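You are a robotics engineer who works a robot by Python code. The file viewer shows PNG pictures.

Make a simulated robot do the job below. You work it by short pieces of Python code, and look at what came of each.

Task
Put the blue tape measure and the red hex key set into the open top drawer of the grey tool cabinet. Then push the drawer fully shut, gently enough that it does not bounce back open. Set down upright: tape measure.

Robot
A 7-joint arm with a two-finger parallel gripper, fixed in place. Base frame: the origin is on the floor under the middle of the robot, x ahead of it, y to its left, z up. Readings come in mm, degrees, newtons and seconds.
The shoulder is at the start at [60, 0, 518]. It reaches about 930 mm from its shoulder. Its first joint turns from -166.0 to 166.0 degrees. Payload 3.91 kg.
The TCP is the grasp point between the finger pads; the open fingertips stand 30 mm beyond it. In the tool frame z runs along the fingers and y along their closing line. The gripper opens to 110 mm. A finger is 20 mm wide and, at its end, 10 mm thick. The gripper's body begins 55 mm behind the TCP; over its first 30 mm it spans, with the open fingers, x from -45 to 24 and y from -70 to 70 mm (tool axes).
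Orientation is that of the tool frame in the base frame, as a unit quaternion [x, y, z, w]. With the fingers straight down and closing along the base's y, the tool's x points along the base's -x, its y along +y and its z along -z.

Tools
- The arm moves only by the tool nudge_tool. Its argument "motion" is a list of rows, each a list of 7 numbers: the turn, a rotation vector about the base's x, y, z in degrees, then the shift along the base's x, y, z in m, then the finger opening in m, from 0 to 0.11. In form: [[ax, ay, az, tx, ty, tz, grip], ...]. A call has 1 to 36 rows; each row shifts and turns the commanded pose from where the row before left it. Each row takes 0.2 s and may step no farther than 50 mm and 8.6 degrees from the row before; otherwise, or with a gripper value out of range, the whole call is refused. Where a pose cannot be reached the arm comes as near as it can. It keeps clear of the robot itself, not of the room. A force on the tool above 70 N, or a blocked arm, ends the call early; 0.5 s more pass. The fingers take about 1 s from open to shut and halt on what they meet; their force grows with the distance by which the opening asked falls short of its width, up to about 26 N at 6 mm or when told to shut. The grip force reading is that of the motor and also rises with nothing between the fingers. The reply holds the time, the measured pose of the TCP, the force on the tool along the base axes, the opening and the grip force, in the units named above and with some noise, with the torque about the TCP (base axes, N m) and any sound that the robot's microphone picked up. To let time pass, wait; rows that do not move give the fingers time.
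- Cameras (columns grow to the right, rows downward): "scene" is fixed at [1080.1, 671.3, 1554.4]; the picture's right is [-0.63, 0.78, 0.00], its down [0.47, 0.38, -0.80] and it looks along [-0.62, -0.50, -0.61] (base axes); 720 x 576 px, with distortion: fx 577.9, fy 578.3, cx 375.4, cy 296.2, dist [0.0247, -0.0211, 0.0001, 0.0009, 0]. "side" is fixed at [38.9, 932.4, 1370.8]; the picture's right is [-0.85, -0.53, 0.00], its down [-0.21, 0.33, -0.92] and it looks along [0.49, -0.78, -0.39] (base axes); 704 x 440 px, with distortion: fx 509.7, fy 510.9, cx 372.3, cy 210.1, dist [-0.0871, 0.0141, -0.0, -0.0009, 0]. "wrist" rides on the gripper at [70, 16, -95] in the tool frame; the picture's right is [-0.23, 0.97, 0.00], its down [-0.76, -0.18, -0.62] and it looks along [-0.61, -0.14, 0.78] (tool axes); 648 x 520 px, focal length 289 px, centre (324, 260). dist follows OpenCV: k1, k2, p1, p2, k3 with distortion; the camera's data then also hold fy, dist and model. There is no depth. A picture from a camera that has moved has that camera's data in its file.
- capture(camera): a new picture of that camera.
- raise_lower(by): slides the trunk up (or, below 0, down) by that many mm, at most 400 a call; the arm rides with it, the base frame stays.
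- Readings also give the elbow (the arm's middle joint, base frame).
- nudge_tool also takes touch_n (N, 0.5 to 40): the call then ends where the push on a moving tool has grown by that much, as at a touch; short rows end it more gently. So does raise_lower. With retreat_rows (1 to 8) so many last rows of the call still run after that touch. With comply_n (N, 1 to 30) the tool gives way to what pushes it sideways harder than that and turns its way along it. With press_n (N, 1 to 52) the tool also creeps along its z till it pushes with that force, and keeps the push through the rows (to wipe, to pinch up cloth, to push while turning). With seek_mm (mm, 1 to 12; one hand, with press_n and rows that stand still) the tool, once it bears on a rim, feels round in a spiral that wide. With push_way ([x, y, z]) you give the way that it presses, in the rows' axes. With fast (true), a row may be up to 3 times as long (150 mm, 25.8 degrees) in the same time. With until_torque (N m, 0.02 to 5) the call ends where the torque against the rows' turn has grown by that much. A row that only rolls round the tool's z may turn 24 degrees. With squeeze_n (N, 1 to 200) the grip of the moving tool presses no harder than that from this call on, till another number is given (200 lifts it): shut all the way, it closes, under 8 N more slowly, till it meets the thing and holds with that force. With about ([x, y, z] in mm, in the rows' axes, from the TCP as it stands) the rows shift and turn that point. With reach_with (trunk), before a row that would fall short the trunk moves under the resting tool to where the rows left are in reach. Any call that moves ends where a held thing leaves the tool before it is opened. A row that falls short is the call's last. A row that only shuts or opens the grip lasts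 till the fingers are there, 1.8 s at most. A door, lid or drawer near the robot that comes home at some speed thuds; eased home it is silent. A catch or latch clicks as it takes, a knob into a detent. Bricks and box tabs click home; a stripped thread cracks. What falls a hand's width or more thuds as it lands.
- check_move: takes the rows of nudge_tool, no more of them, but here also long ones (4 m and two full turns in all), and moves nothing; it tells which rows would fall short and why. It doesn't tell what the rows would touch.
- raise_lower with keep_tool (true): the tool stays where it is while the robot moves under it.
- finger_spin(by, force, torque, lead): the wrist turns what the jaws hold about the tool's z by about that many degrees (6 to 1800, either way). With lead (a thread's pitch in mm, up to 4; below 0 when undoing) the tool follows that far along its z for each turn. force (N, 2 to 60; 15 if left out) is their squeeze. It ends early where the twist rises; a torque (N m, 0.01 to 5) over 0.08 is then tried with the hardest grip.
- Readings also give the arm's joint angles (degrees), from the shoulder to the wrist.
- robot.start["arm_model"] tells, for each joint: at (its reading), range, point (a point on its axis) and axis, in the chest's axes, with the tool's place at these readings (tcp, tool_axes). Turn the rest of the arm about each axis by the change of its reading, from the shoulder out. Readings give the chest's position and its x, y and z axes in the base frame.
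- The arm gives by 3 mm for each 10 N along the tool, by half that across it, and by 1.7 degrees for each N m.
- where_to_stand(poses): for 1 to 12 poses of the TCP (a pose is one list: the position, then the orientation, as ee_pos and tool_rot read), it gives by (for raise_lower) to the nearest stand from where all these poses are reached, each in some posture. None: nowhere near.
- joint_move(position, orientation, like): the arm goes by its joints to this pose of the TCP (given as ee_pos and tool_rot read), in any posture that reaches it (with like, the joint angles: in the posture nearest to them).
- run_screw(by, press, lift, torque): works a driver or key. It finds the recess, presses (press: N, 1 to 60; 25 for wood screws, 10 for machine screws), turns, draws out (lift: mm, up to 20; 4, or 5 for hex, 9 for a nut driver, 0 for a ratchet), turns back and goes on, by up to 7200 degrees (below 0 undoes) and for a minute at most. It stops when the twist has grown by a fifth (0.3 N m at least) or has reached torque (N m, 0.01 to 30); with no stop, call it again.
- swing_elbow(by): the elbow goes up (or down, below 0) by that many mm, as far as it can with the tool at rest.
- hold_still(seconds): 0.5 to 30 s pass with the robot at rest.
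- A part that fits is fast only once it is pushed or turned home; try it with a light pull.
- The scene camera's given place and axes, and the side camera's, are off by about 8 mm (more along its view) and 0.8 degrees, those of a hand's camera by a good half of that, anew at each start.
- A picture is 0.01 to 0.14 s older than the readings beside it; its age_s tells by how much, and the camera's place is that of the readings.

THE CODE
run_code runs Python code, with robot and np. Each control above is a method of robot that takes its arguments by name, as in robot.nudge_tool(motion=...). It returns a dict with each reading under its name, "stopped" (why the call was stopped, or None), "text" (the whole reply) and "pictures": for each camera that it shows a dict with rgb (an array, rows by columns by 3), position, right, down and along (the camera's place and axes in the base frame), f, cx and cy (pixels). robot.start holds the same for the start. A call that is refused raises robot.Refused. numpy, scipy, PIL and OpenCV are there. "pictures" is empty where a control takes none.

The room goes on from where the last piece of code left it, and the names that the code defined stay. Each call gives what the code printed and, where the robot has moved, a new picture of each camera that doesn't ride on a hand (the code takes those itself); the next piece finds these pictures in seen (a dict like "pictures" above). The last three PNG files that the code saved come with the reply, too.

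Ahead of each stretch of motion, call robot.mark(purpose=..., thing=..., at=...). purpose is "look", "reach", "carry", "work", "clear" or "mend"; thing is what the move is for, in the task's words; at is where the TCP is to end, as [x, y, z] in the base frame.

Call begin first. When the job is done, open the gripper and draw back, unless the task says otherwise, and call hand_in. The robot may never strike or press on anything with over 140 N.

Request:
begin()

```text
The code runs in /workdir/runs/start0.
time_s: 0.0
ee_pos: [365.3, -241.5, 830.8]
tool_rot: [-0.001, 1.0, 0.0, -0.001]
force: [0.0, -0.8, -0.5]
torque: [-0.01, -0.01, -0.02]
width: 109.7
gripper_force: 0.1
joint angles: [24.1, 5.9, -16.6, 65.2, 1.8, 109.2, -40.0]
elbow: [123.3, -41.1, 885.6]
trunk travel left (down, up): [-73.0, 117.0]
chest position: [0.4, 0.6, 517.2]
chest axes: [[1.0, 0.0, -0.001], [0.0, 1.0, 0.0], [0.001, 0.0, 1.0]]
at 0 s; pictures: scene, side
```

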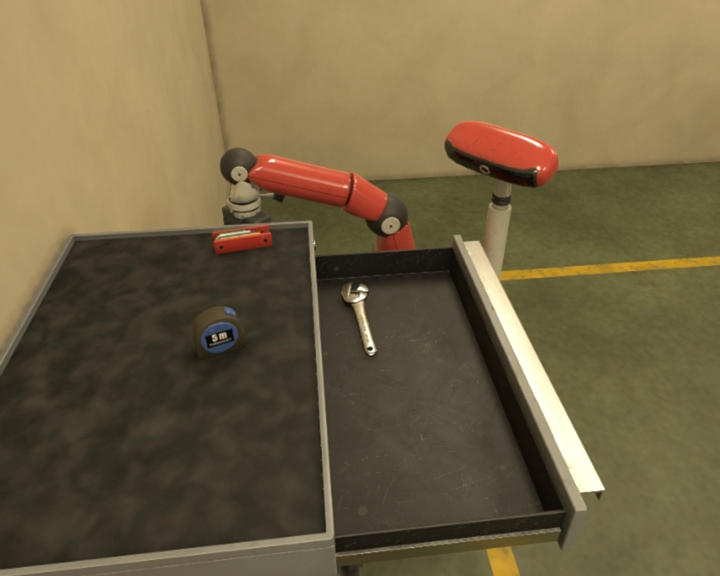

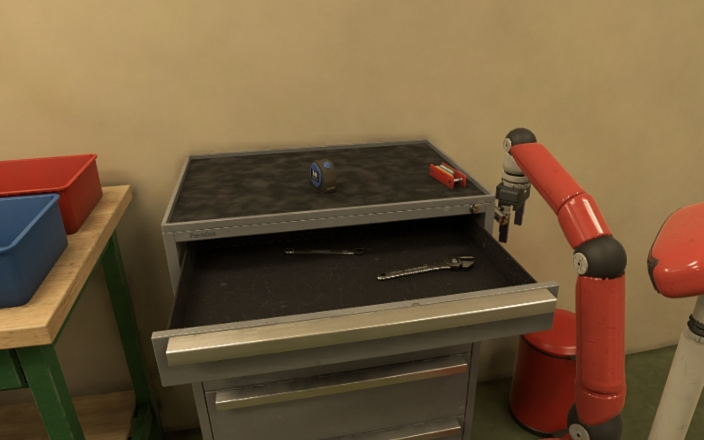

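```python
import numpy as np, cv2
from PIL import Image
print(robot.start.keys())
print(robot.start['arm_model'])
print(robot.start['text'])
P={}
for c in ['scene','side','wrist']:
    r=robot.capture(camera=c)
    P[c]=r['pictures'][c]
    print({k:v for k,v in P[c].items() if k!='rgb'})
    im=Image.fromarray(P[c]['rgb'])
    im.resize((im.width*2,im.height*2),Image.LANCZOS).save(c+'0.png')
```

```text
dict_keys(['stopped', 'text', 'time_s', 'ee_pos', 'tool_rot', 'force', 'torque', 'width', 'gripper_force', 'joint angles', 'elbow', 'trunk travel left (down, up)', 'chest position', 'chest axes', 'pictures', 'arm_model'])
{'at': [24.09, 5.87, -16.61, 65.2, 1.77, 109.16, -40.04], 'range': [[-164.0, 164.0], [-84.0, 118.0], [-147.0, 147.0], [2.0, 147.0], [-164.0, 164.0], [-115.0, 115.0], [-172.0, 172.0]], 'point': [[59.6, 0.0, -167.2], [59.5, 0.0, 0.3], [69.8, -4.7, 112.0], [122.7, -40.4, 369.1], [193.8, -98.6, 441.3], [363.7, -241.4, 518.7], [363.8, -241.4, 448.7]], 'axis': [[0.001, 0.0, -1.0], [0.4082, 0.9129, 0.0004], [0.0923, -0.0418, 0.9949], [0.6507, 0.7588, -0.0285], [0.7229, -0.6076, 0.3291], [0.6433, 0.7657, 0.0006], [0.001, -0.0001, -1.0]], 'slides': [False, False, False, False, False, False, False], 'tcp': [363.9, -241.4, 313.7], 'tool_axes': [[-1.0, -0.0001, -0.001], [-0.0001, 1.0, -0.0001], [0.001, -0.0001, -1.0]]}
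time_s: 0.0
ee_pos: [365.3, -241.5, 830.8]
tool_rot: [-0.001, 1.0, 0.0, -0.001]
force: [0.0, -0.8, -0.5]
torque: [-0.01, -0.01, -0.02]
width: 109.7
gripper_force: 0.1
joint angles: [24.1, 5.9, -16.6, 65.2, 1.8, 109.2, -40.0]
elbow: [123.3, -41.1, 885.6]
trunk travel left (down, up): [-73.0, 117.0]
chest position: [0.4, 0.6, 517.2]
chest axes: [[1.0, 0.0, -0.001], [0.0, 1.0, 0.0], [0.001, 0.0, 1.0]]
{'position': array([1080.1,  671.3, 1554.4]), 'right': array([-0.6253,  0.7804,  0.    ]), 'down': array([ 0.4727,  0.3787, -0.7957]), 'along': array([-0.621 , -0.4975, -0.6056]), 'f': 577.9, 'cx': 375.4, 'cy': 296.2, 'fy': 578.3, 'dist': array([ 0.0247, -0.0211,  0.0001,  0.0009,  0.    ]), 'model': 'radial', 'age_s': 0.141}
{'position': array([  38.9,  932.4, 1370.8]), 'right': array([-0.8456, -0.5338,  0.    ]), 'down': array([-0.2081,  0.3297, -0.9209]), 'along': array([ 0.4915, -0.7787, -0.3899]), 'f': 509.7, 'cx': 372.3, 'cy': 210.1, 'fy': 510.9, 'dist': array([-0.0871,  0.0141, -0.    , -0.0009,  0.    ]), 'model': 'radial', 'age_s': 0.142}
{'position': array([ 296.1, -224.7,  925.8]), 'right': array([0.2271, 0.9739, 0.0017]), 'down': array([ 0.7616, -0.1787,  0.6229]), 'along': array([ 0.6069, -0.1402, -0.7823]), 'f': 289.2, 'cx': 324.0, 'cy': 260.0, 'age_s': 0.133}
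at 0 s; pictures: scene0.png, side0.png, wrist0.png
```

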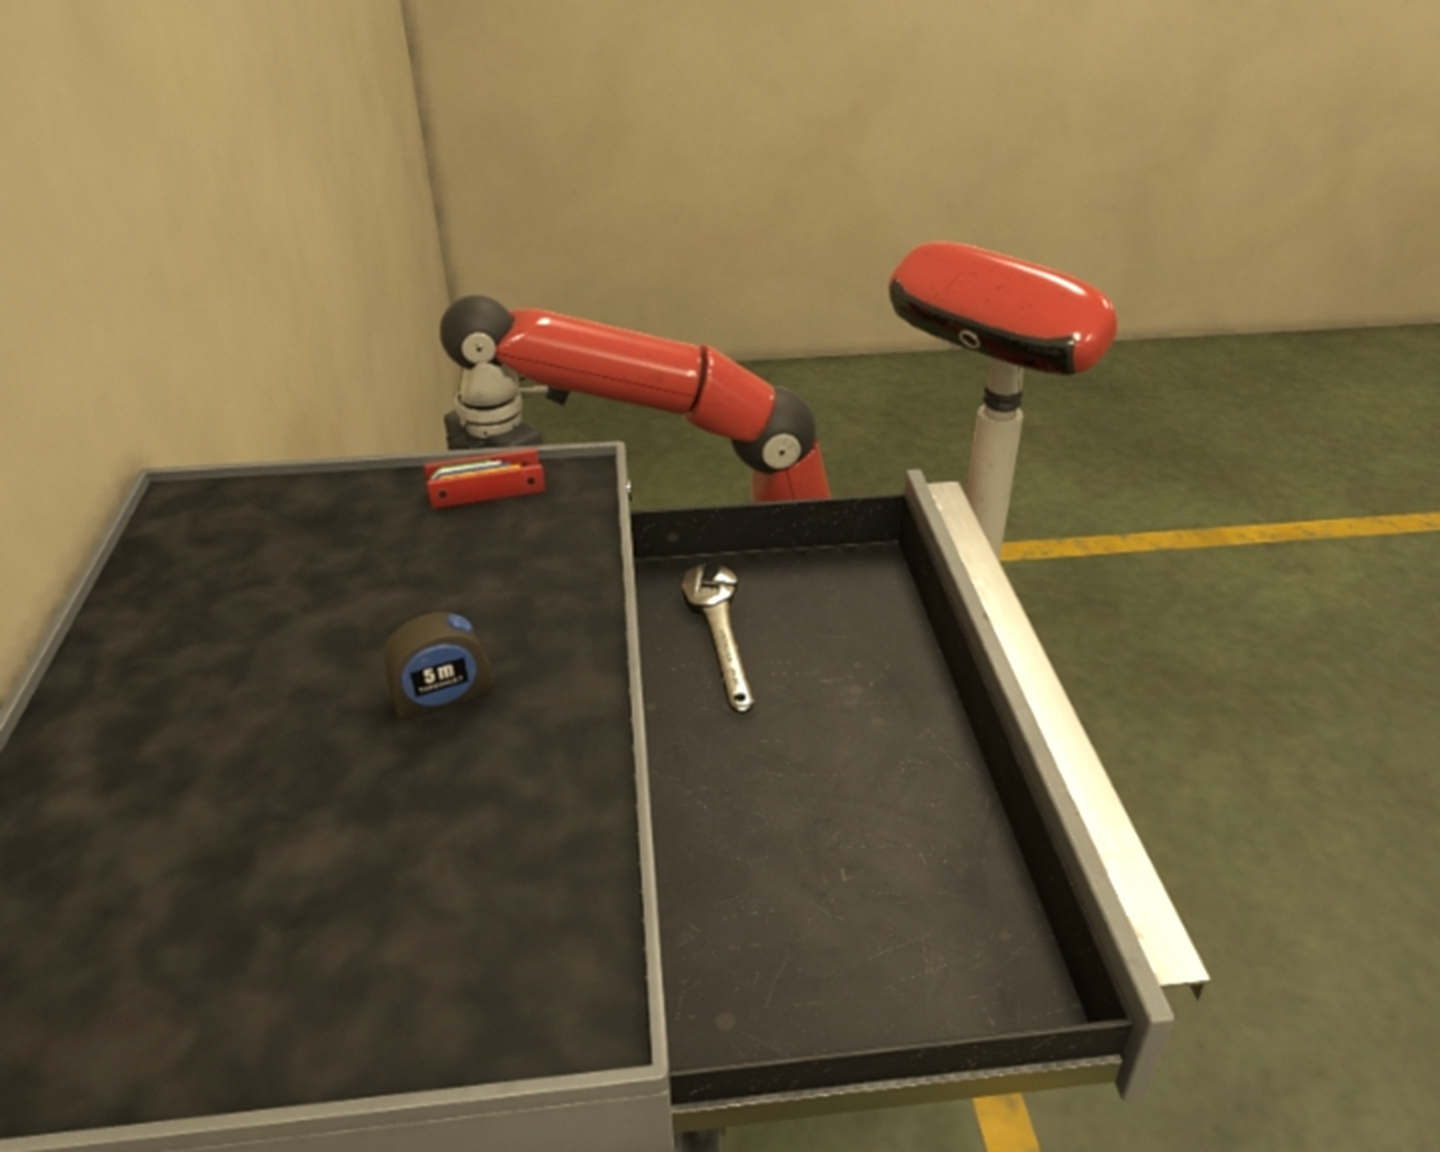

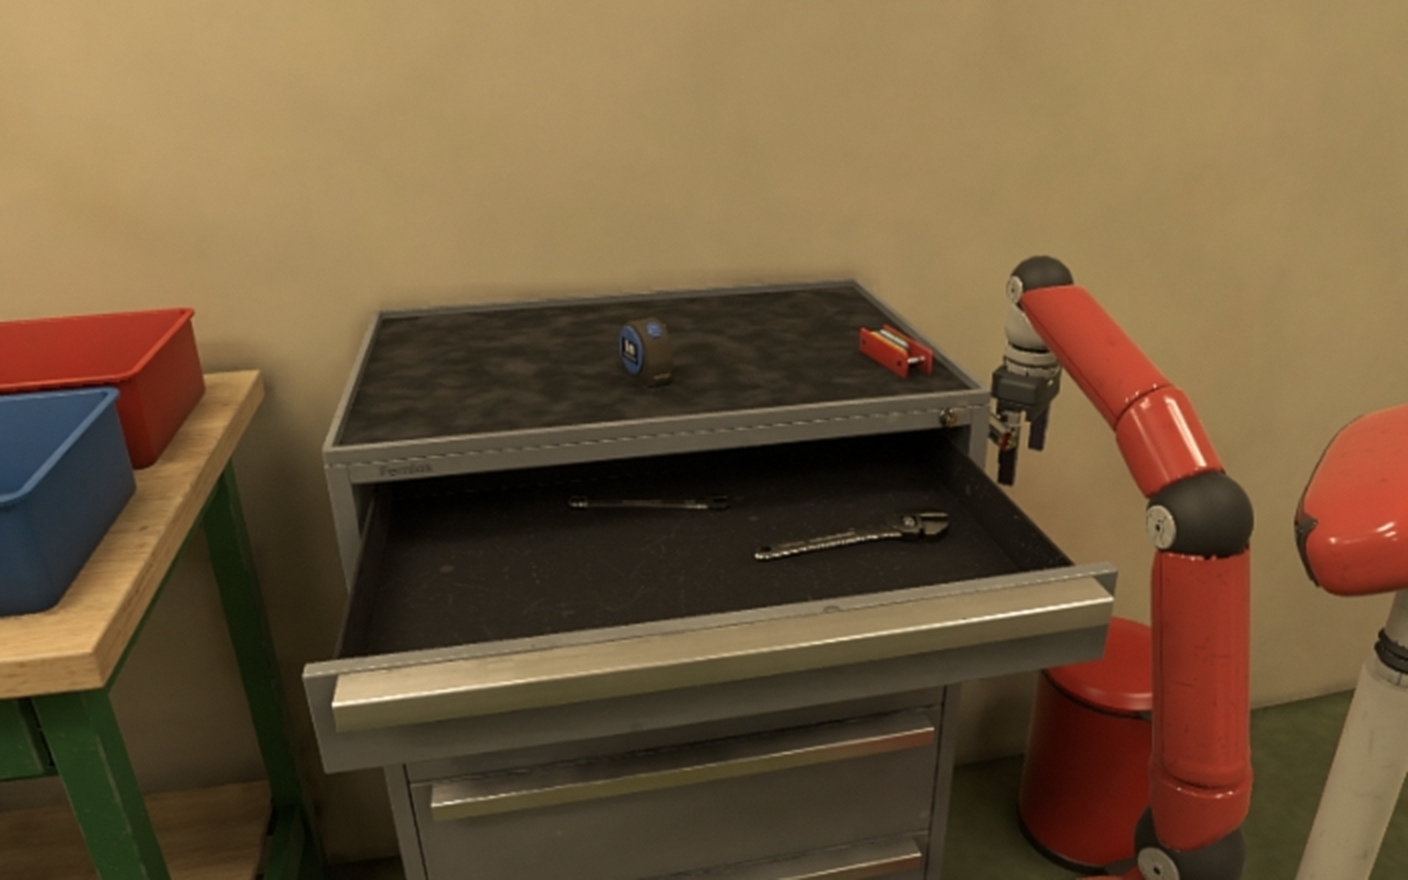

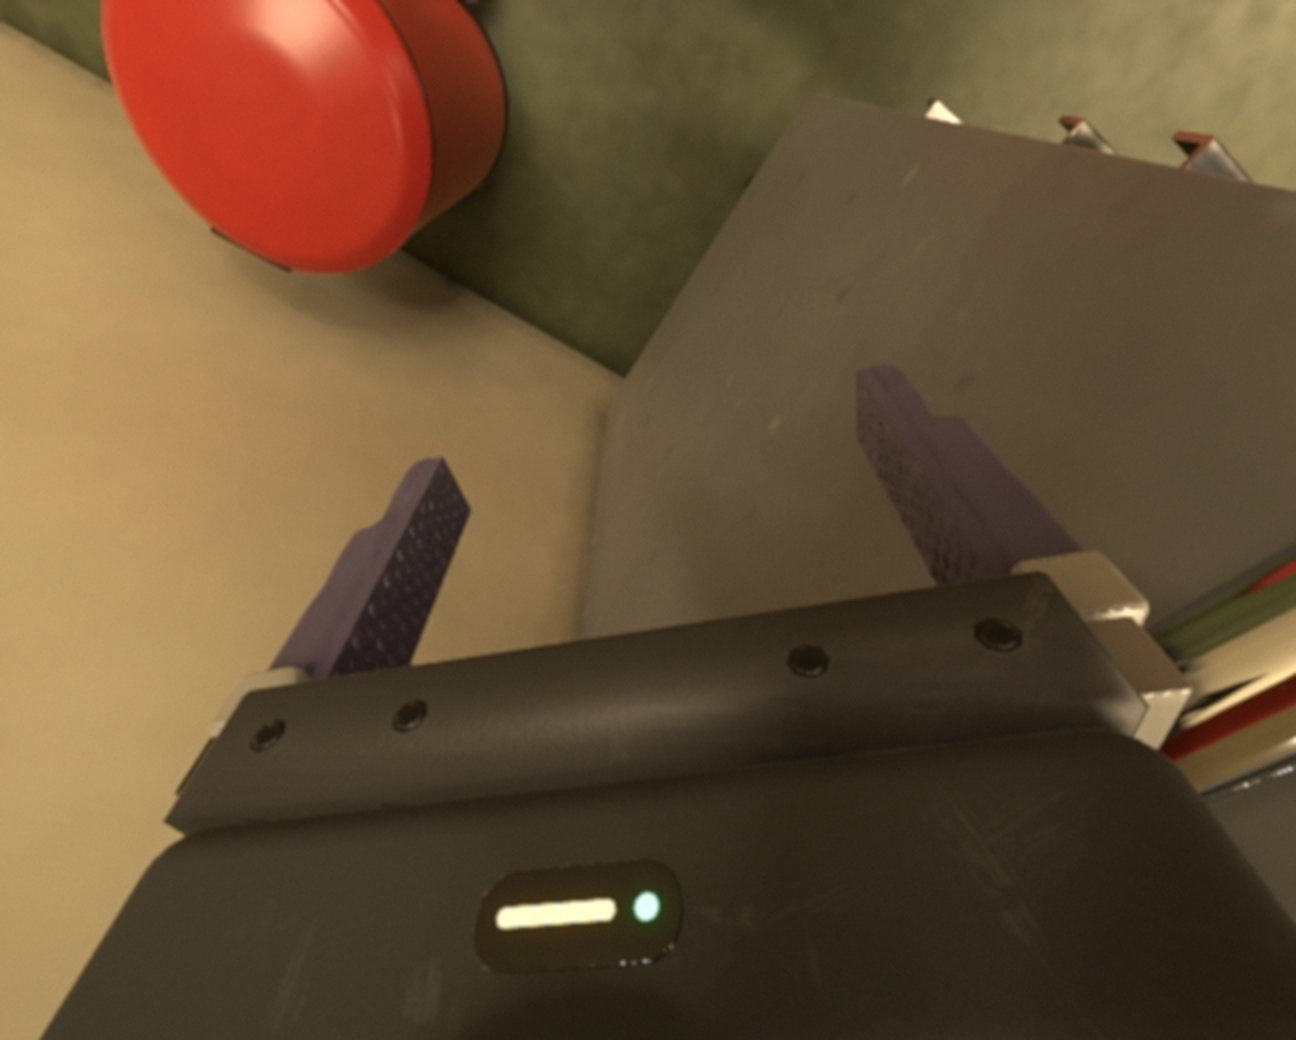

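```python
from scipy.spatial.transform import Rotation as Rot
def Kd(p):
    K=np.array([[p['f'],0,p['cx']],[0,p.get('fy',p['f']),p['cy']],[0,0,1.]])
    d=np.array(p.get('dist',np.zeros(5)),float)
    return K,d
def Rm(p):
    R=np.array([p['right'],p['down'],p['along']],float)
    U,_,Vt=np.linalg.svd(R); return U@Vt
def ray(p,uv):
    K,d=Kd(p)
    n=cv2.undistortPoints(np.array([[uv]],float),K,d)[0,0]
    v=Rm(p).T@np.array([n[0],n[1],1]); return np.array(p['position'],float),v/np.linalg.norm(v)
def proj(p,X):
    K,d=Kd(p); X=np.atleast_2d(np.array(X,float))
    Xc=(X-p['position'])@Rm(p).T
    return cv2.projectPoints(Xc,np.zeros(3),np.zeros(3),K,d)[0][:,0]
def tri(*obs):
    A=np.zeros((3,3));b=np.zeros(3);rs=[]
    for p,uv in obs:
        o,v=ray(p,uv);M=np.eye(3)-np.outer(v,v);A+=M;b+=M@o;rs.append((o,M))
    X=np.linalg.solve(A,b)
    return X,[round(float(np.linalg.norm(M@(X-o))),1) for o,M in rs]
def onz(p,uv,z):
    o,v=ray(p,uv);return o+v*(z-o[2])/v[2]
def crop(p,box,s,name,gain=1.0,grid=10,pts=None,lines=None):
    x0,y0,x1,y1=box
    a=p['rgb'][y0:y1,x0:x1].astype(np.float32)
    a=np.clip(255*(a/255)**(1/gain),0,255)
    a=cv2.resize(a,None,fx=s,fy=s,interpolation=cv2.INTER_CUBIC).clip(0,255).astype(np.uint8).copy()
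    T=lambda u,v:(int(round((u-x0+.5)*s-.5)),int(round((v-y0+.5)*s-.5)))
    if grid:
        for u in range((x0//grid+1)*grid,x1,grid):
            X=T(u,0)[0];cv2.line(a,(X,0),(X,8),(0,255,255),1);cv2.putText(a,str(u),(X-12,22),0,.4,(0,255,255),1)
            for v in range((y0//grid+1)*grid,y1,grid):
                cv2.circle(a,T(u,v),1,(0,255,255),-1)
        for v in range((y0//grid+1)*grid,y1,grid):
            Y=T(0,v)[1];cv2.line(a,(0,Y),(8,Y),(0,255,255),1);cv2.putText(a,str(v),(10,Y+4),0,.4,(0,255,255),1)
    if pts is not None:
        for u,v in proj(p,pts): cv2.drawMarker(a,T(u,v),(0,255,0),cv2.MARKER_CROSS,10,1)
    if lines is not None:
        for L in lines:
            q=[T(*x) for x in proj(p,L)]
            for i in range(len(q)-1): cv2.line(a,q[i],q[i+1],(0,255,0),1,cv2.LINE_AA)
    Image.fromarray(a).save(name)
def avg(c,n=6):
    ps=[robot.capture(camera=c)['pictures'][c] for _ in range(n)]
    p=dict(ps[0]);p['rgb']=np.mean([q['rgb'] for q in ps],0)
    for k in ['position','right','down','along']: p[k]=np.mean([q[k] for q in ps],0)
    return p
S=avg('scene');D=avg('side')
np.set_printoptions(precision=1,suppress=True)
for n,a,b in [('top FR',(311.5,221),(494,195.5)),('top BR',(72,234.5),(426,139.5)),('top FL',(333,538),(161.5,226)),('dr R',(460,235),(558,283)),('dr L',(586,510),(152,337)),('tapebtn',(229.5,311),(327.5,165)),('wr hole',(370,349),(382,275))]:
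    print(n,*tri((S,a),(D,b)))
crop(S,(180,290,260,370),12,'a.png',1.6)
crop(D,(290,145,355,205),14,'b.png',1.6)
crop(S,(200,210,290,270),12,'c.png',1.4)
```

```text
top FR [362.3 -70.1 970. ] [3.1, 3.1]
top BR [ 691.1 -396.4  970.9] [4.3, 4.3]
top FL [841.1 417.7 968.8] [5.4, 5.4]
dr R [164.  161.1 931.7] [4.0, 4.0]
dr L [610.4 614.1 931.5] [4.9, 4.9]
tapebtn [ 693.4   83.9 1022.6] [4.1, 4.1]
wr hole [490.6 185.1 859.3] [3.7, 3.7]
at 0 s; pictures: a.png, b.png, c.png
```

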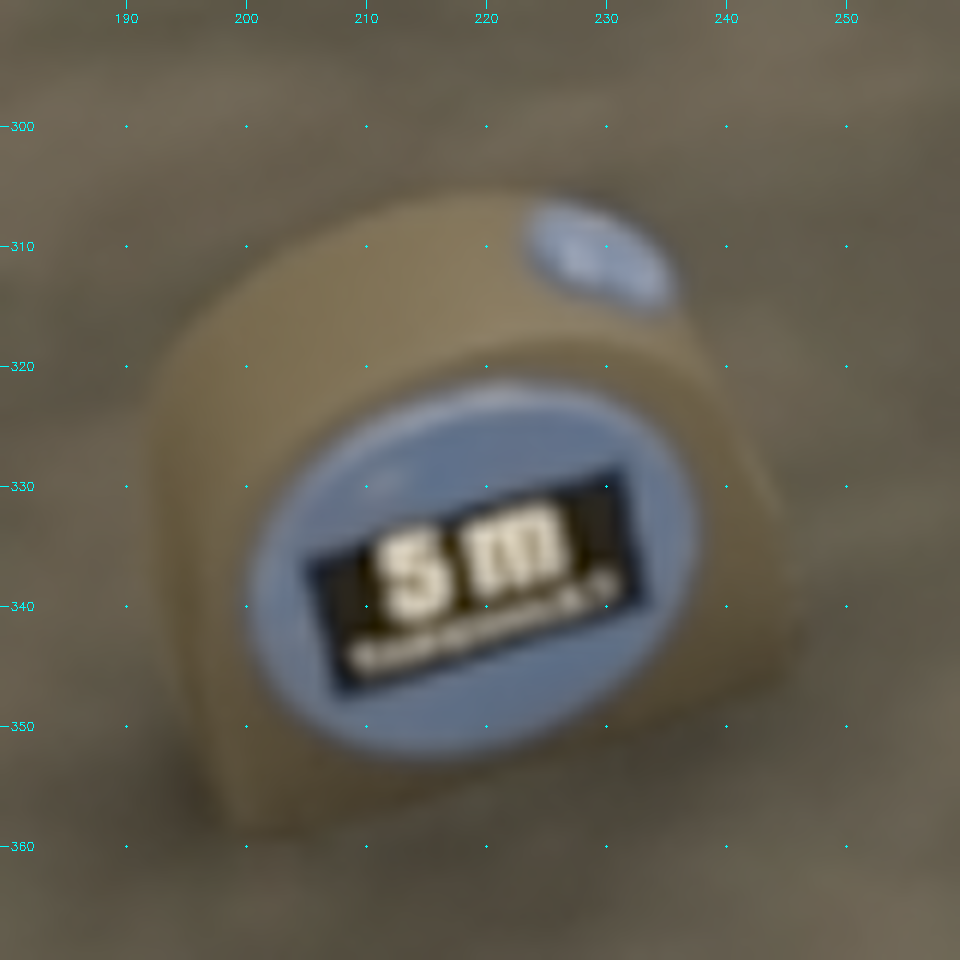

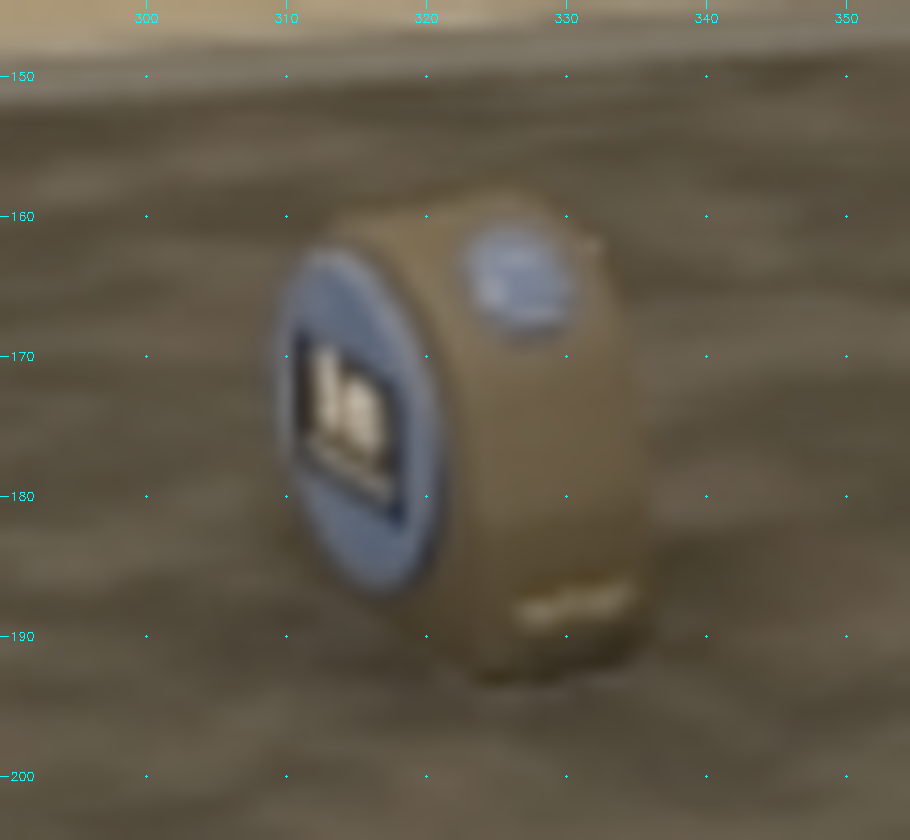

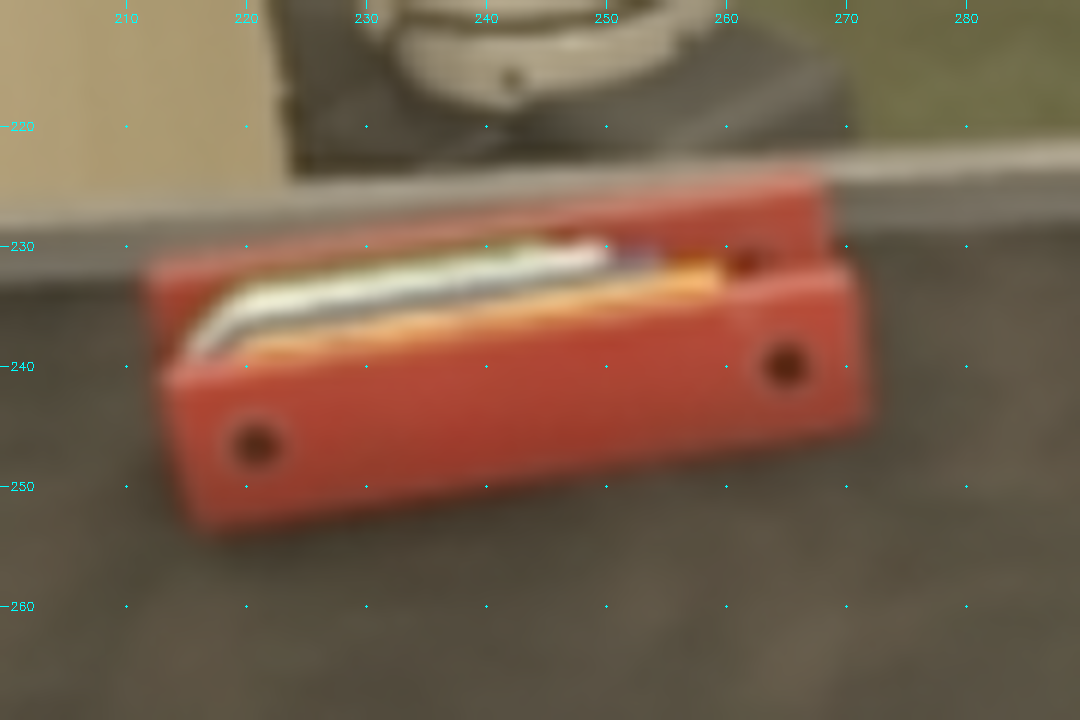

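```python
crop(D,(415,120,545,255),8,'a.png',1.5)
crop(S,(290,200,510,300),5,'b.png',1.6)
crop(S,(490,460,620,570),8,'c.png',1.5)
```

```text
at 0 s; pictures: a.png, b.png, c.png
```

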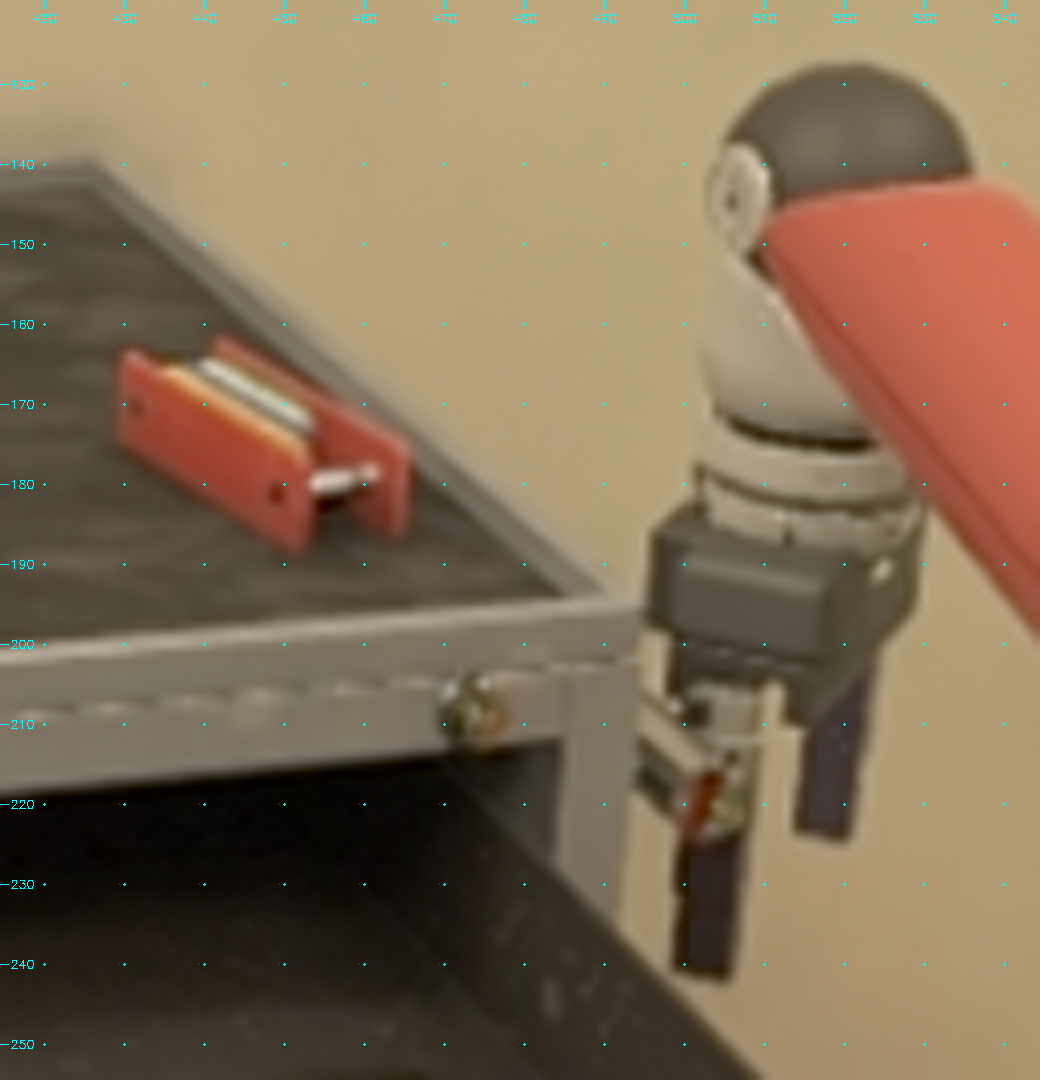

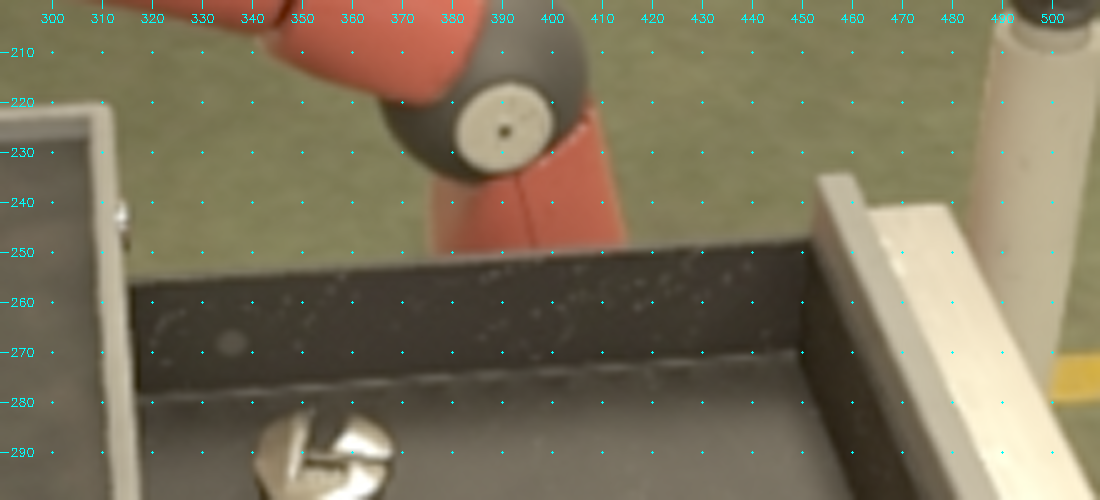

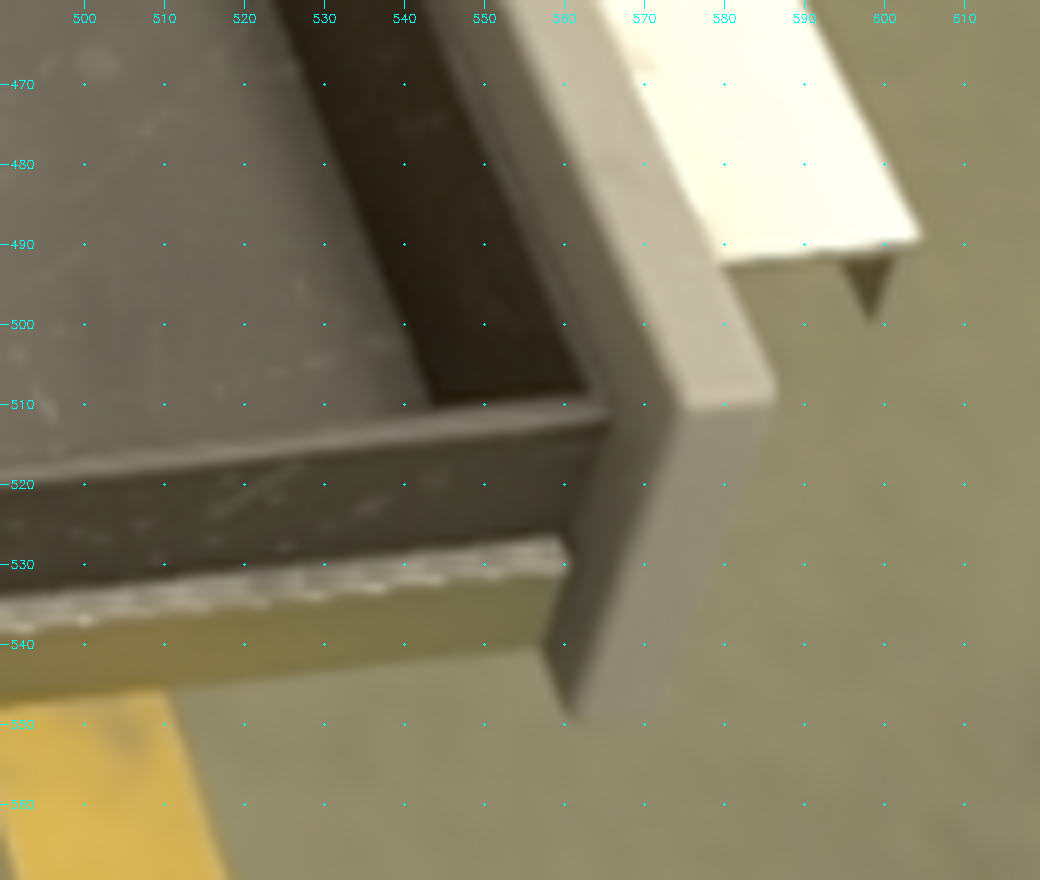

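```python
crop(D,(140,205,260,400),6,'a.png',1.7)
crop(D,(460,190,630,350),6,'b.png',1.7)
crop(S,(210,140,420,250),6,'c.png',1.2)
```

```text
at 0 s; pictures: a.png, b.png, c.png
```

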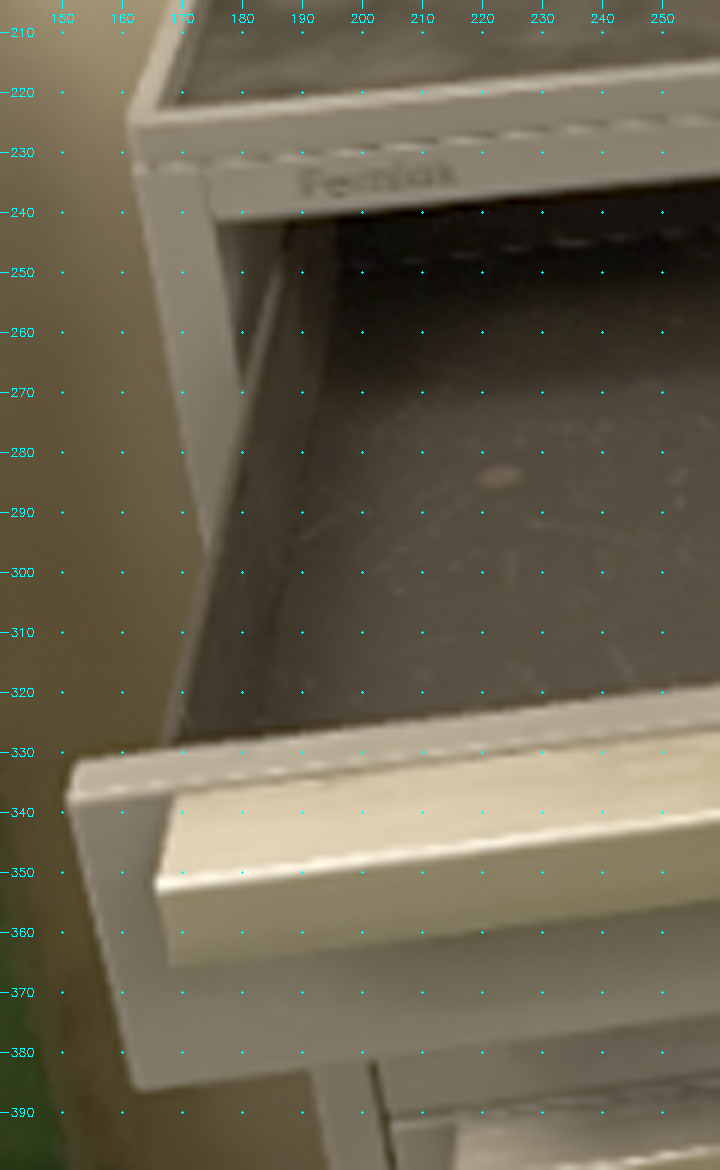

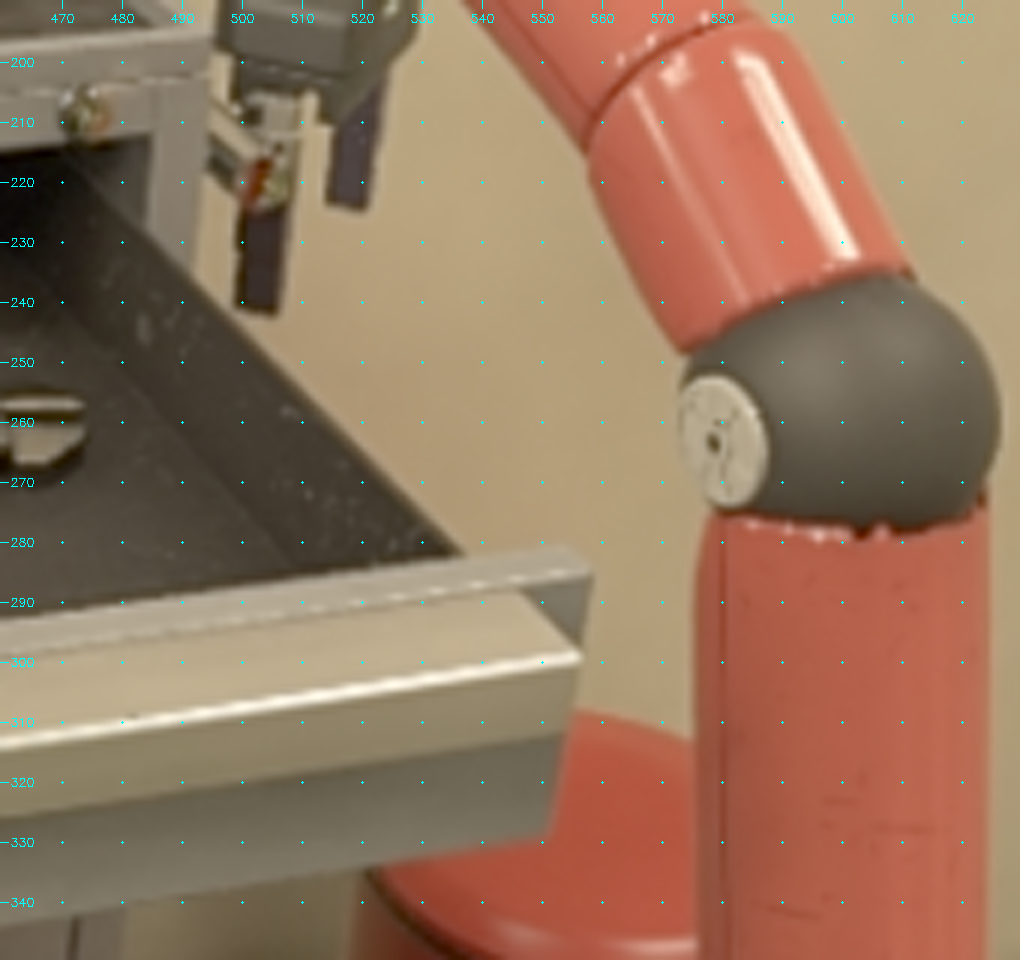

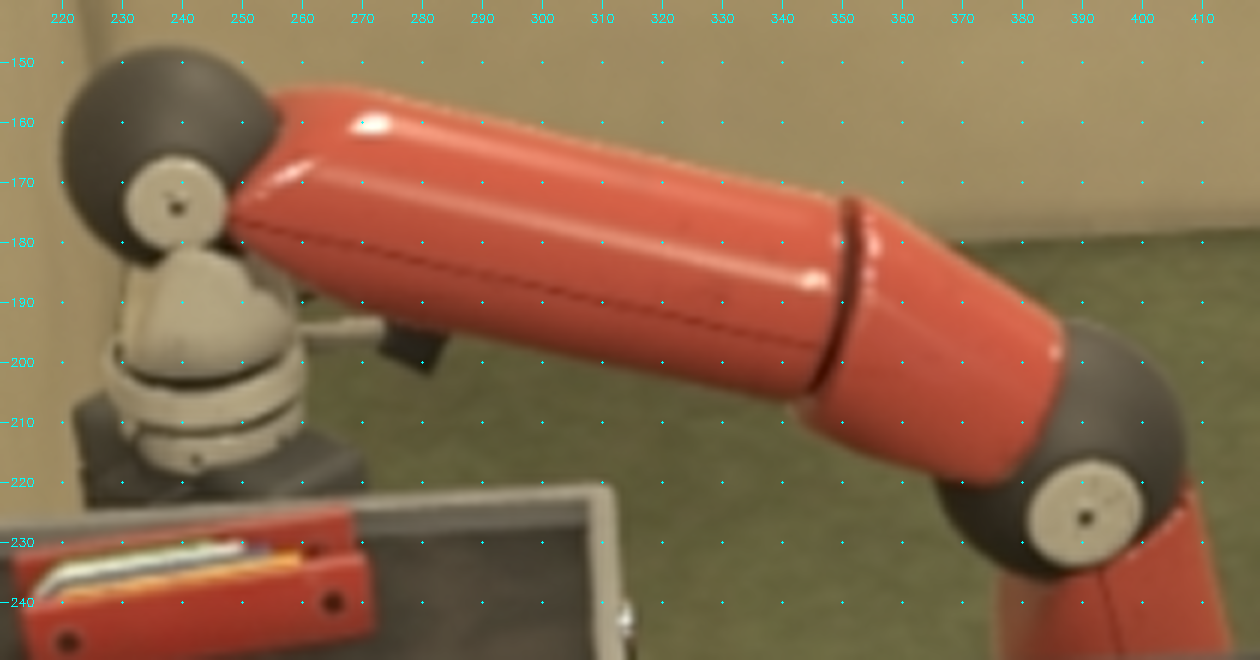

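```python
from scipy.optimize import least_squares
AM=robot.start['arm_model']
def fk(q,chest,axes=np.eye(3)):
    pts=np.array(AM['point'],float);ax=np.array(AM['axis'],float);tcp=np.array(AM['tcp'],float);T=np.array(AM['tool_axes'],float)
    ax/=np.linalg.norm(ax,axis=1)[:,None]
    for i in range(7):
        R=Rot.from_rotvec(ax[i]*np.radians(q[i]-AM['at'][i])).as_matrix();c=pts[i].copy()
        pts[i+1:]=(pts[i+1:]-c)@R.T+c;ax[i+1:]=ax[i+1:]@R.T;tcp=R@(tcp-c)+c;T=T@R.T
    A=np.array(axes)
    return pts@A+chest,ax@A,tcp@A+chest,(T@A).T
st=robot.start
pts0,ax0,tcp0,T0=fk(st['joint angles'],np.array(st['chest position']),st['chest axes'])
print(pts0,tcp0)
def adj(p,x):
    q=dict(p);R=Rot.from_rotvec(np.radians(x[3:6])).as_matrix()
    q['position']=p['position']+x[:3]
    M=Rm(p)@R.T
    q['right'],q['down'],q['along']=M
    return q
free={'hx h1':((220.8,246.5),(431.3,170.5)),'hx h2':((265,240),(449,181.2)),'hx t1':((213,240.7),(429.8,163.5)),'hx t2':((270.5,232),(452.7,177.3)),
'hx t3':((211.5,231.5),(442.5,161.7)),'hx t4':((268,223.5),(466,175)),'hx b1':((216,254.5),(429,175)),'hx b2':((272.5,245.3),(451.5,189)),
'tp1':((204.8,336.3),(310.5,167.8)),'tp2':((231.5,328.2),(317.7,172.7)),'tp3':((233.7,339.7),(318.5,182.7)),'tp4':((207.3,348),(311,177.3)),'btn':((229.5,310.7),(326.7,164.5)),
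'spot':((362,510.5),(223,284))}
names=['x0','y0','th','H','W','Dp','vo','vi','ur','ul','zt','zb','vh','hr','hl','hz','hzb','k1','k2']
x0=[362,-70,45.5,970,683,463,303,291,25,660,931,840,330,45,640,928,905,55,40]
def C(m,u,v,z):
    t=np.radians(m['th']);return np.array([m['x0']+u*np.cos(t)-v*np.sin(t),m['y0']+u*np.sin(t)+v*np.cos(t),z])
def obs(m):
    g=lambda u,v,z:C(m,u,v,z)
    return [(g(0,0,m['H']),(311.7,220.3),(494.8,195.8)),(g(0,-m['Dp'],m['H']),(72,234.5),(426,139.3)),(g(m['W'],0,m['H']),(333.5,538),(161,225.5)),(g(m['W'],-m['Dp'],m['H']),None,(188.5,155.5)),
    (g(m['ur'],m['vo'],m['zt']),(460,234.3),(558.5,284.5)),(g(m['ur'],m['vi'],m['zt']),(453,234.5),(554.5,280.5)),
    (g(m['ul'],m['vo'],m['zt']),(586.5,509.7),(150.7,337.8)),(g(m['ul'],m['vi'],m['zt']),(574.5,510.8),(152.5,331.3)),
    (g(m['ul'],m['vo'],m['zb']),(571,548.5),(162.3,386.5)),(g(m['ur'],m['vo'],m['zb']),None,(551.5,329)),
    (g(m['hl'],m['vh'],m['hz']),(604.7,489.5),(165.5,352.5)),(g(m['hr'],m['vh'],m['hz']),(479,240.5),(556.7,299.3)),(g(m['hl'],m['vh'],m['hzb']),(598.5,499.5),(168,365.7)),
    (pts0[3]+m['k1']*ax0[3],(390.5,225.8),(578.5,263.3)),(pts0[5]+m['k2']*ax0[5],(239.2,174.2),(506,144.5)),
    (np.array([365.3,-241.5+65,800.8]),None,(502.3,241.9)),(np.array([365.3,-241.5-55,800.8]),None,(517.4,224.3))]
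extra=[]
def res(x):
    s=adj(S,x[:6]);d=adj(D,x[6:12]);m=dict(zip(names,x[12:]))
    r=list(x[:3]/6)+list(x[3:6]/.5)+list(x[6:9]/6)+list(x[9:12]/.5)
    O=obs(m)+[(tri((s,a),(d,b))[0],a,b) for a,b in free.values()]+[(f(m),a,b) for f,a,b in extra]
    for X,a,b in O:
        if a: r+=list((proj(s,X)[0]-a)/.6)
        if b: r+=list((proj(d,X)[0]-b)/.6)
    return np.array(r)
sol=least_squares(res,np.r_[np.zeros(12),x0],diff_step=None)
print(sol.x[:12],np.sqrt(np.mean(sol.fun**2)));print(sol.fun)
M=dict(zip(names,sol.x[12:]));print({k:round(v,1) for k,v in M.items()})
XS,XD=sol.x[:6],sol.x[6:12]
S2=adj(S,XS);D2=adj(D,XD)
def toC(X):
    t=np.radians(M['th']);d=np.array(X,float)-[M['x0'],M['y0'],0];return np.array([d[...,0]*np.cos(t)+d[...,1]*np.sin(t),-d[...,0]*np.sin(t)+d[...,1]*np.cos(t),d[...,2]]).T
for k,(a,b) in free.items():
    X,e=tri((S2,a),(D2,b));print(k,X,e,toC(X))
```

```text
[[  59.8    0.6  349.9]
 [  59.9    0.6  517.4]
 [  70.4   -4.1  629.1]
 [ 123.6  -39.9  886.1]
 [ 194.8  -98.1  958.2]
 [ 364.9 -240.9 1035.3]
 [ 364.8 -240.8  965.3]] [ 364.7 -240.7  830.3]
[-7.  -4.  -5.5  0.2  0.1 -0.8 -3.3  6.  -1.9  0.4 -0.   0.1] 0.5143730396763202
[-1.2 -0.7 -0.9  0.5  0.2 -1.5 -0.6  1.  -0.3  0.9 -0.1  0.3  0.4  1.3
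 -0.8 -0.7 -0.6  0.   2.3  0.1 -0.  -0.7 -0.1  0.2 -1.4  0.2  0.2 -0.3
  0.8  0.5  0.2  0.1 -0.4 -0.4 -0.5 -0.7 -0.2  0.3 -0.3 -0.4 -0.4  0.7
 -0.1  0.4 -0.5 -0.2 -0.4 -0.1 -1.3  0.1  0.3 -0.1  0.2 -0.3 -0.1 -0.3
  1.9  1.   0.9 -0.4 -0.2 -0.3 -0.2  0.1  0.3 -0.2 -0.1  0.8  0.2 -0.2
  0.1  0.1  0.   0.1  0.  -0.1 -0.1 -0.3 -0.1  0.2  0.   0.   0.  -0.
  0.1  0.3  0.1 -0.2 -0.1 -0.3 -0.1  0.2 -0.1 -0.5 -0.2  0.3 -0.  -0.2
 -0.1  0.1 -0.  -0.1 -0.   0.1 -0.  -0.1 -0.   0.1  0.2  0.6  0.2 -0.3
  0.2  0.8  0.3 -0.5 -0.  -0.  -0.   0.   0.1  0.4  0.1 -0.2 -0.2 -0.4
 -0.2  0.2]
{'x0': np.float64(356.0), 'y0': np.float64(-49.2), 'th': np.float64(44.9), 'H': np.float64(968.7), 'W': np.float64(675.2), 'Dp': np.float64(456.3), 'vo': np.float64(300.5), 'vi': np.float64(285.8), 'ur': np.float64(20.1), 'ul': np.float64(651.5), 'zt': np.float64(929.6), 'zb': np.float64(841.7), 'vh': np.float64(334.3), 'hr': np.float64(44.2), 'hl': np.float64(626.8), 'hz': np.float64(927.2), 'hzb': np.float64(904.9), 'k1': np.float64(51.9), 'k2': np.float64(40.8)}
hx h1 [ 535.7 -109.5  974.6] [0.1, 0.1] [  84.8 -169.5  974.6]
hx h2 [468.8 -63.5 974.2] [0.3, 0.3] [ 69.8 -89.7 974.2]
hx t1 [ 544.3 -117.5  988.3] [0.0, 0.0] [  85.2 -181.2  988.3]
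hx t2 [457.8 -58.1 987.8] [0.3, 0.3] [ 65.9 -78.1 987.8]
hx t3 [ 524.4 -146.1  988. ] [0.3, 0.3] [  50.9 -187.5  988. ]
hx t4 [438.  -85.7 987.9] [0.5, 0.5] [ 32.4 -83.7 987.9]
hx b1 [ 544.6 -116.1  959.3] [0.2, 0.2] [  86.4 -180.5  959.3]
hx b2 [458.5 -56.3 960.1] [0.1, 0.1] [ 67.6 -77.3 960.1]
tp1 [ 733.8   99.2 1005.9] [0.1, 0.1] [ 372.4 -161.5 1005.9]
tp2 [ 699.5  116.4 1006.2] [0.5, 0.5] [ 360.2 -125.1 1006.2]
tp3 [699.  115.7 983.1] [0.7, 0.7] [ 359.4 -125.3  983.1]
tp4 [734.   98.9 983.4] [0.0, 0.0] [ 372.3 -161.8  983.4]
btn [ 686.4  100.4 1022.5] [0.3, 0.3] [ 339.7 -127.2 1022.5]
spot [733.6 383.1 851.4] [0.3, 0.3] [572.7  39.8 851.4]
at 0 s; pictures: none, as the robot has not moved
```

```python
W0=avg('wrist')
g=lambda u,v,z:C(M,u,v,z)
def seg(a,b,n=12): return np.linspace(a,b,n)
crop(W0,(0,0,648,520),2,'a.png',1.5,grid=50,lines=[seg(g(0,0,0),g(0,0,800)),seg(g(0,-M['Dp'],0),g(0,-M['Dp'],900)),seg(g(0,0,0),g(0,-M['Dp'],0))])
for n,uv in [('wr head',(355,293)),('wr tail',(371,353)),('floor R1',(318,279)),('floor R2',(449,270)),('floor F',(543,510))]:
    print(n,toC(onz(S2,uv,852)))
for n,uv in [('sp1',(284,251)),('sp2',(370,250))]:
    print(n,toC(onz(D2,uv,853)))
print('head',tri((S2,(483.5,169.5)),(D2,(651,262))))
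def onv(p,uv,v):
    o,d=ray(p,uv);a=toC(o);b=toC(o+d)-a;return a+b*(v-a[1])/b[1]
def onu(p,uv,u):
    o,d=ray(p,uv);a=toC(o);b=toC(o+d)-a;return a+b*(u-a[0])/b[0]
print('opening top',onv(D2,(175.5,242),0),onv(D2,(484.7,212),0))
print('side top',onv(S2,(565.5,511.5),M['vi']),onv(S2,(452,247),M['vi']),'floor',onv(S2,(449,270),M['vi']-3))
for u in (-30,-40,-50):print('handle',onu(D2,(503.5,220),u),onu(W0,(640,335),u))
def toolR(yaw,tilt):
    # yaw: horizontal heading the fingers lean toward; tilt from straight down
    R0=np.array([[-1,0,0],[0,1,0],[0,0,-1.]]).T
    return Rot.from_euler('z',yaw,degrees=True)*Rot.from_euler('y',-tilt,degrees=True)*Rot.from_matrix(R0)
print(toolR(0,30).as_matrix())
for t in (30,40,45,50,55,60,65):
    r=robot.where_to_stand(poses=[[706,91,1003]+list(toolR(-26,t).as_quat())]);print(t,r['text'])
for t in (0,10,20,30):
    r=robot.where_to_stand(poses=[[491,-102,1040]+list(toolR(-35,t).as_quat())]);print(t,r['text'])
```

```text
wr head [ 92.4  75.5 852. ]
wr tail [270.2  87.2 852. ]
floor R1 [ 35.7   4.  852. ]
floor R2 [ 35.  280.3 852. ]
floor F [600.6 280.2 852. ]
sp1 [447.8 -69.3 853. ]
sp2 [265.2 -32.3 853. ]
head (array([  30.4,  151.3, 1006.6]), [10.6, 10.6])
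opening top [654.1   0.  931.9] [ 19.   0. 932.]
side top [637.2 285.8 905. ] [ 21.1 285.8 900.2] floor [ 26.3 282.8 845.8]
handle [-30.   -4.1 906.2] [-30.  -94.1 864. ]
handle [-40.  -22.7 897. ] [-40.  -93.2 868.6]
handle [-50.  -41.3 887.7] [-50.  -92.3 873.1]
[[-0.9  0.   0.5]
 [ 0.   1.   0. ]
 [-0.5  0.  -0.9]]
30 by: None
40 by: None
45 by: None
50 by: None
55 by: None
60 by: None
65 by: None
0 by: None
10 by: None
20 by: None
30 by: None
at 0 s; pictures: scene, side, a.png
```

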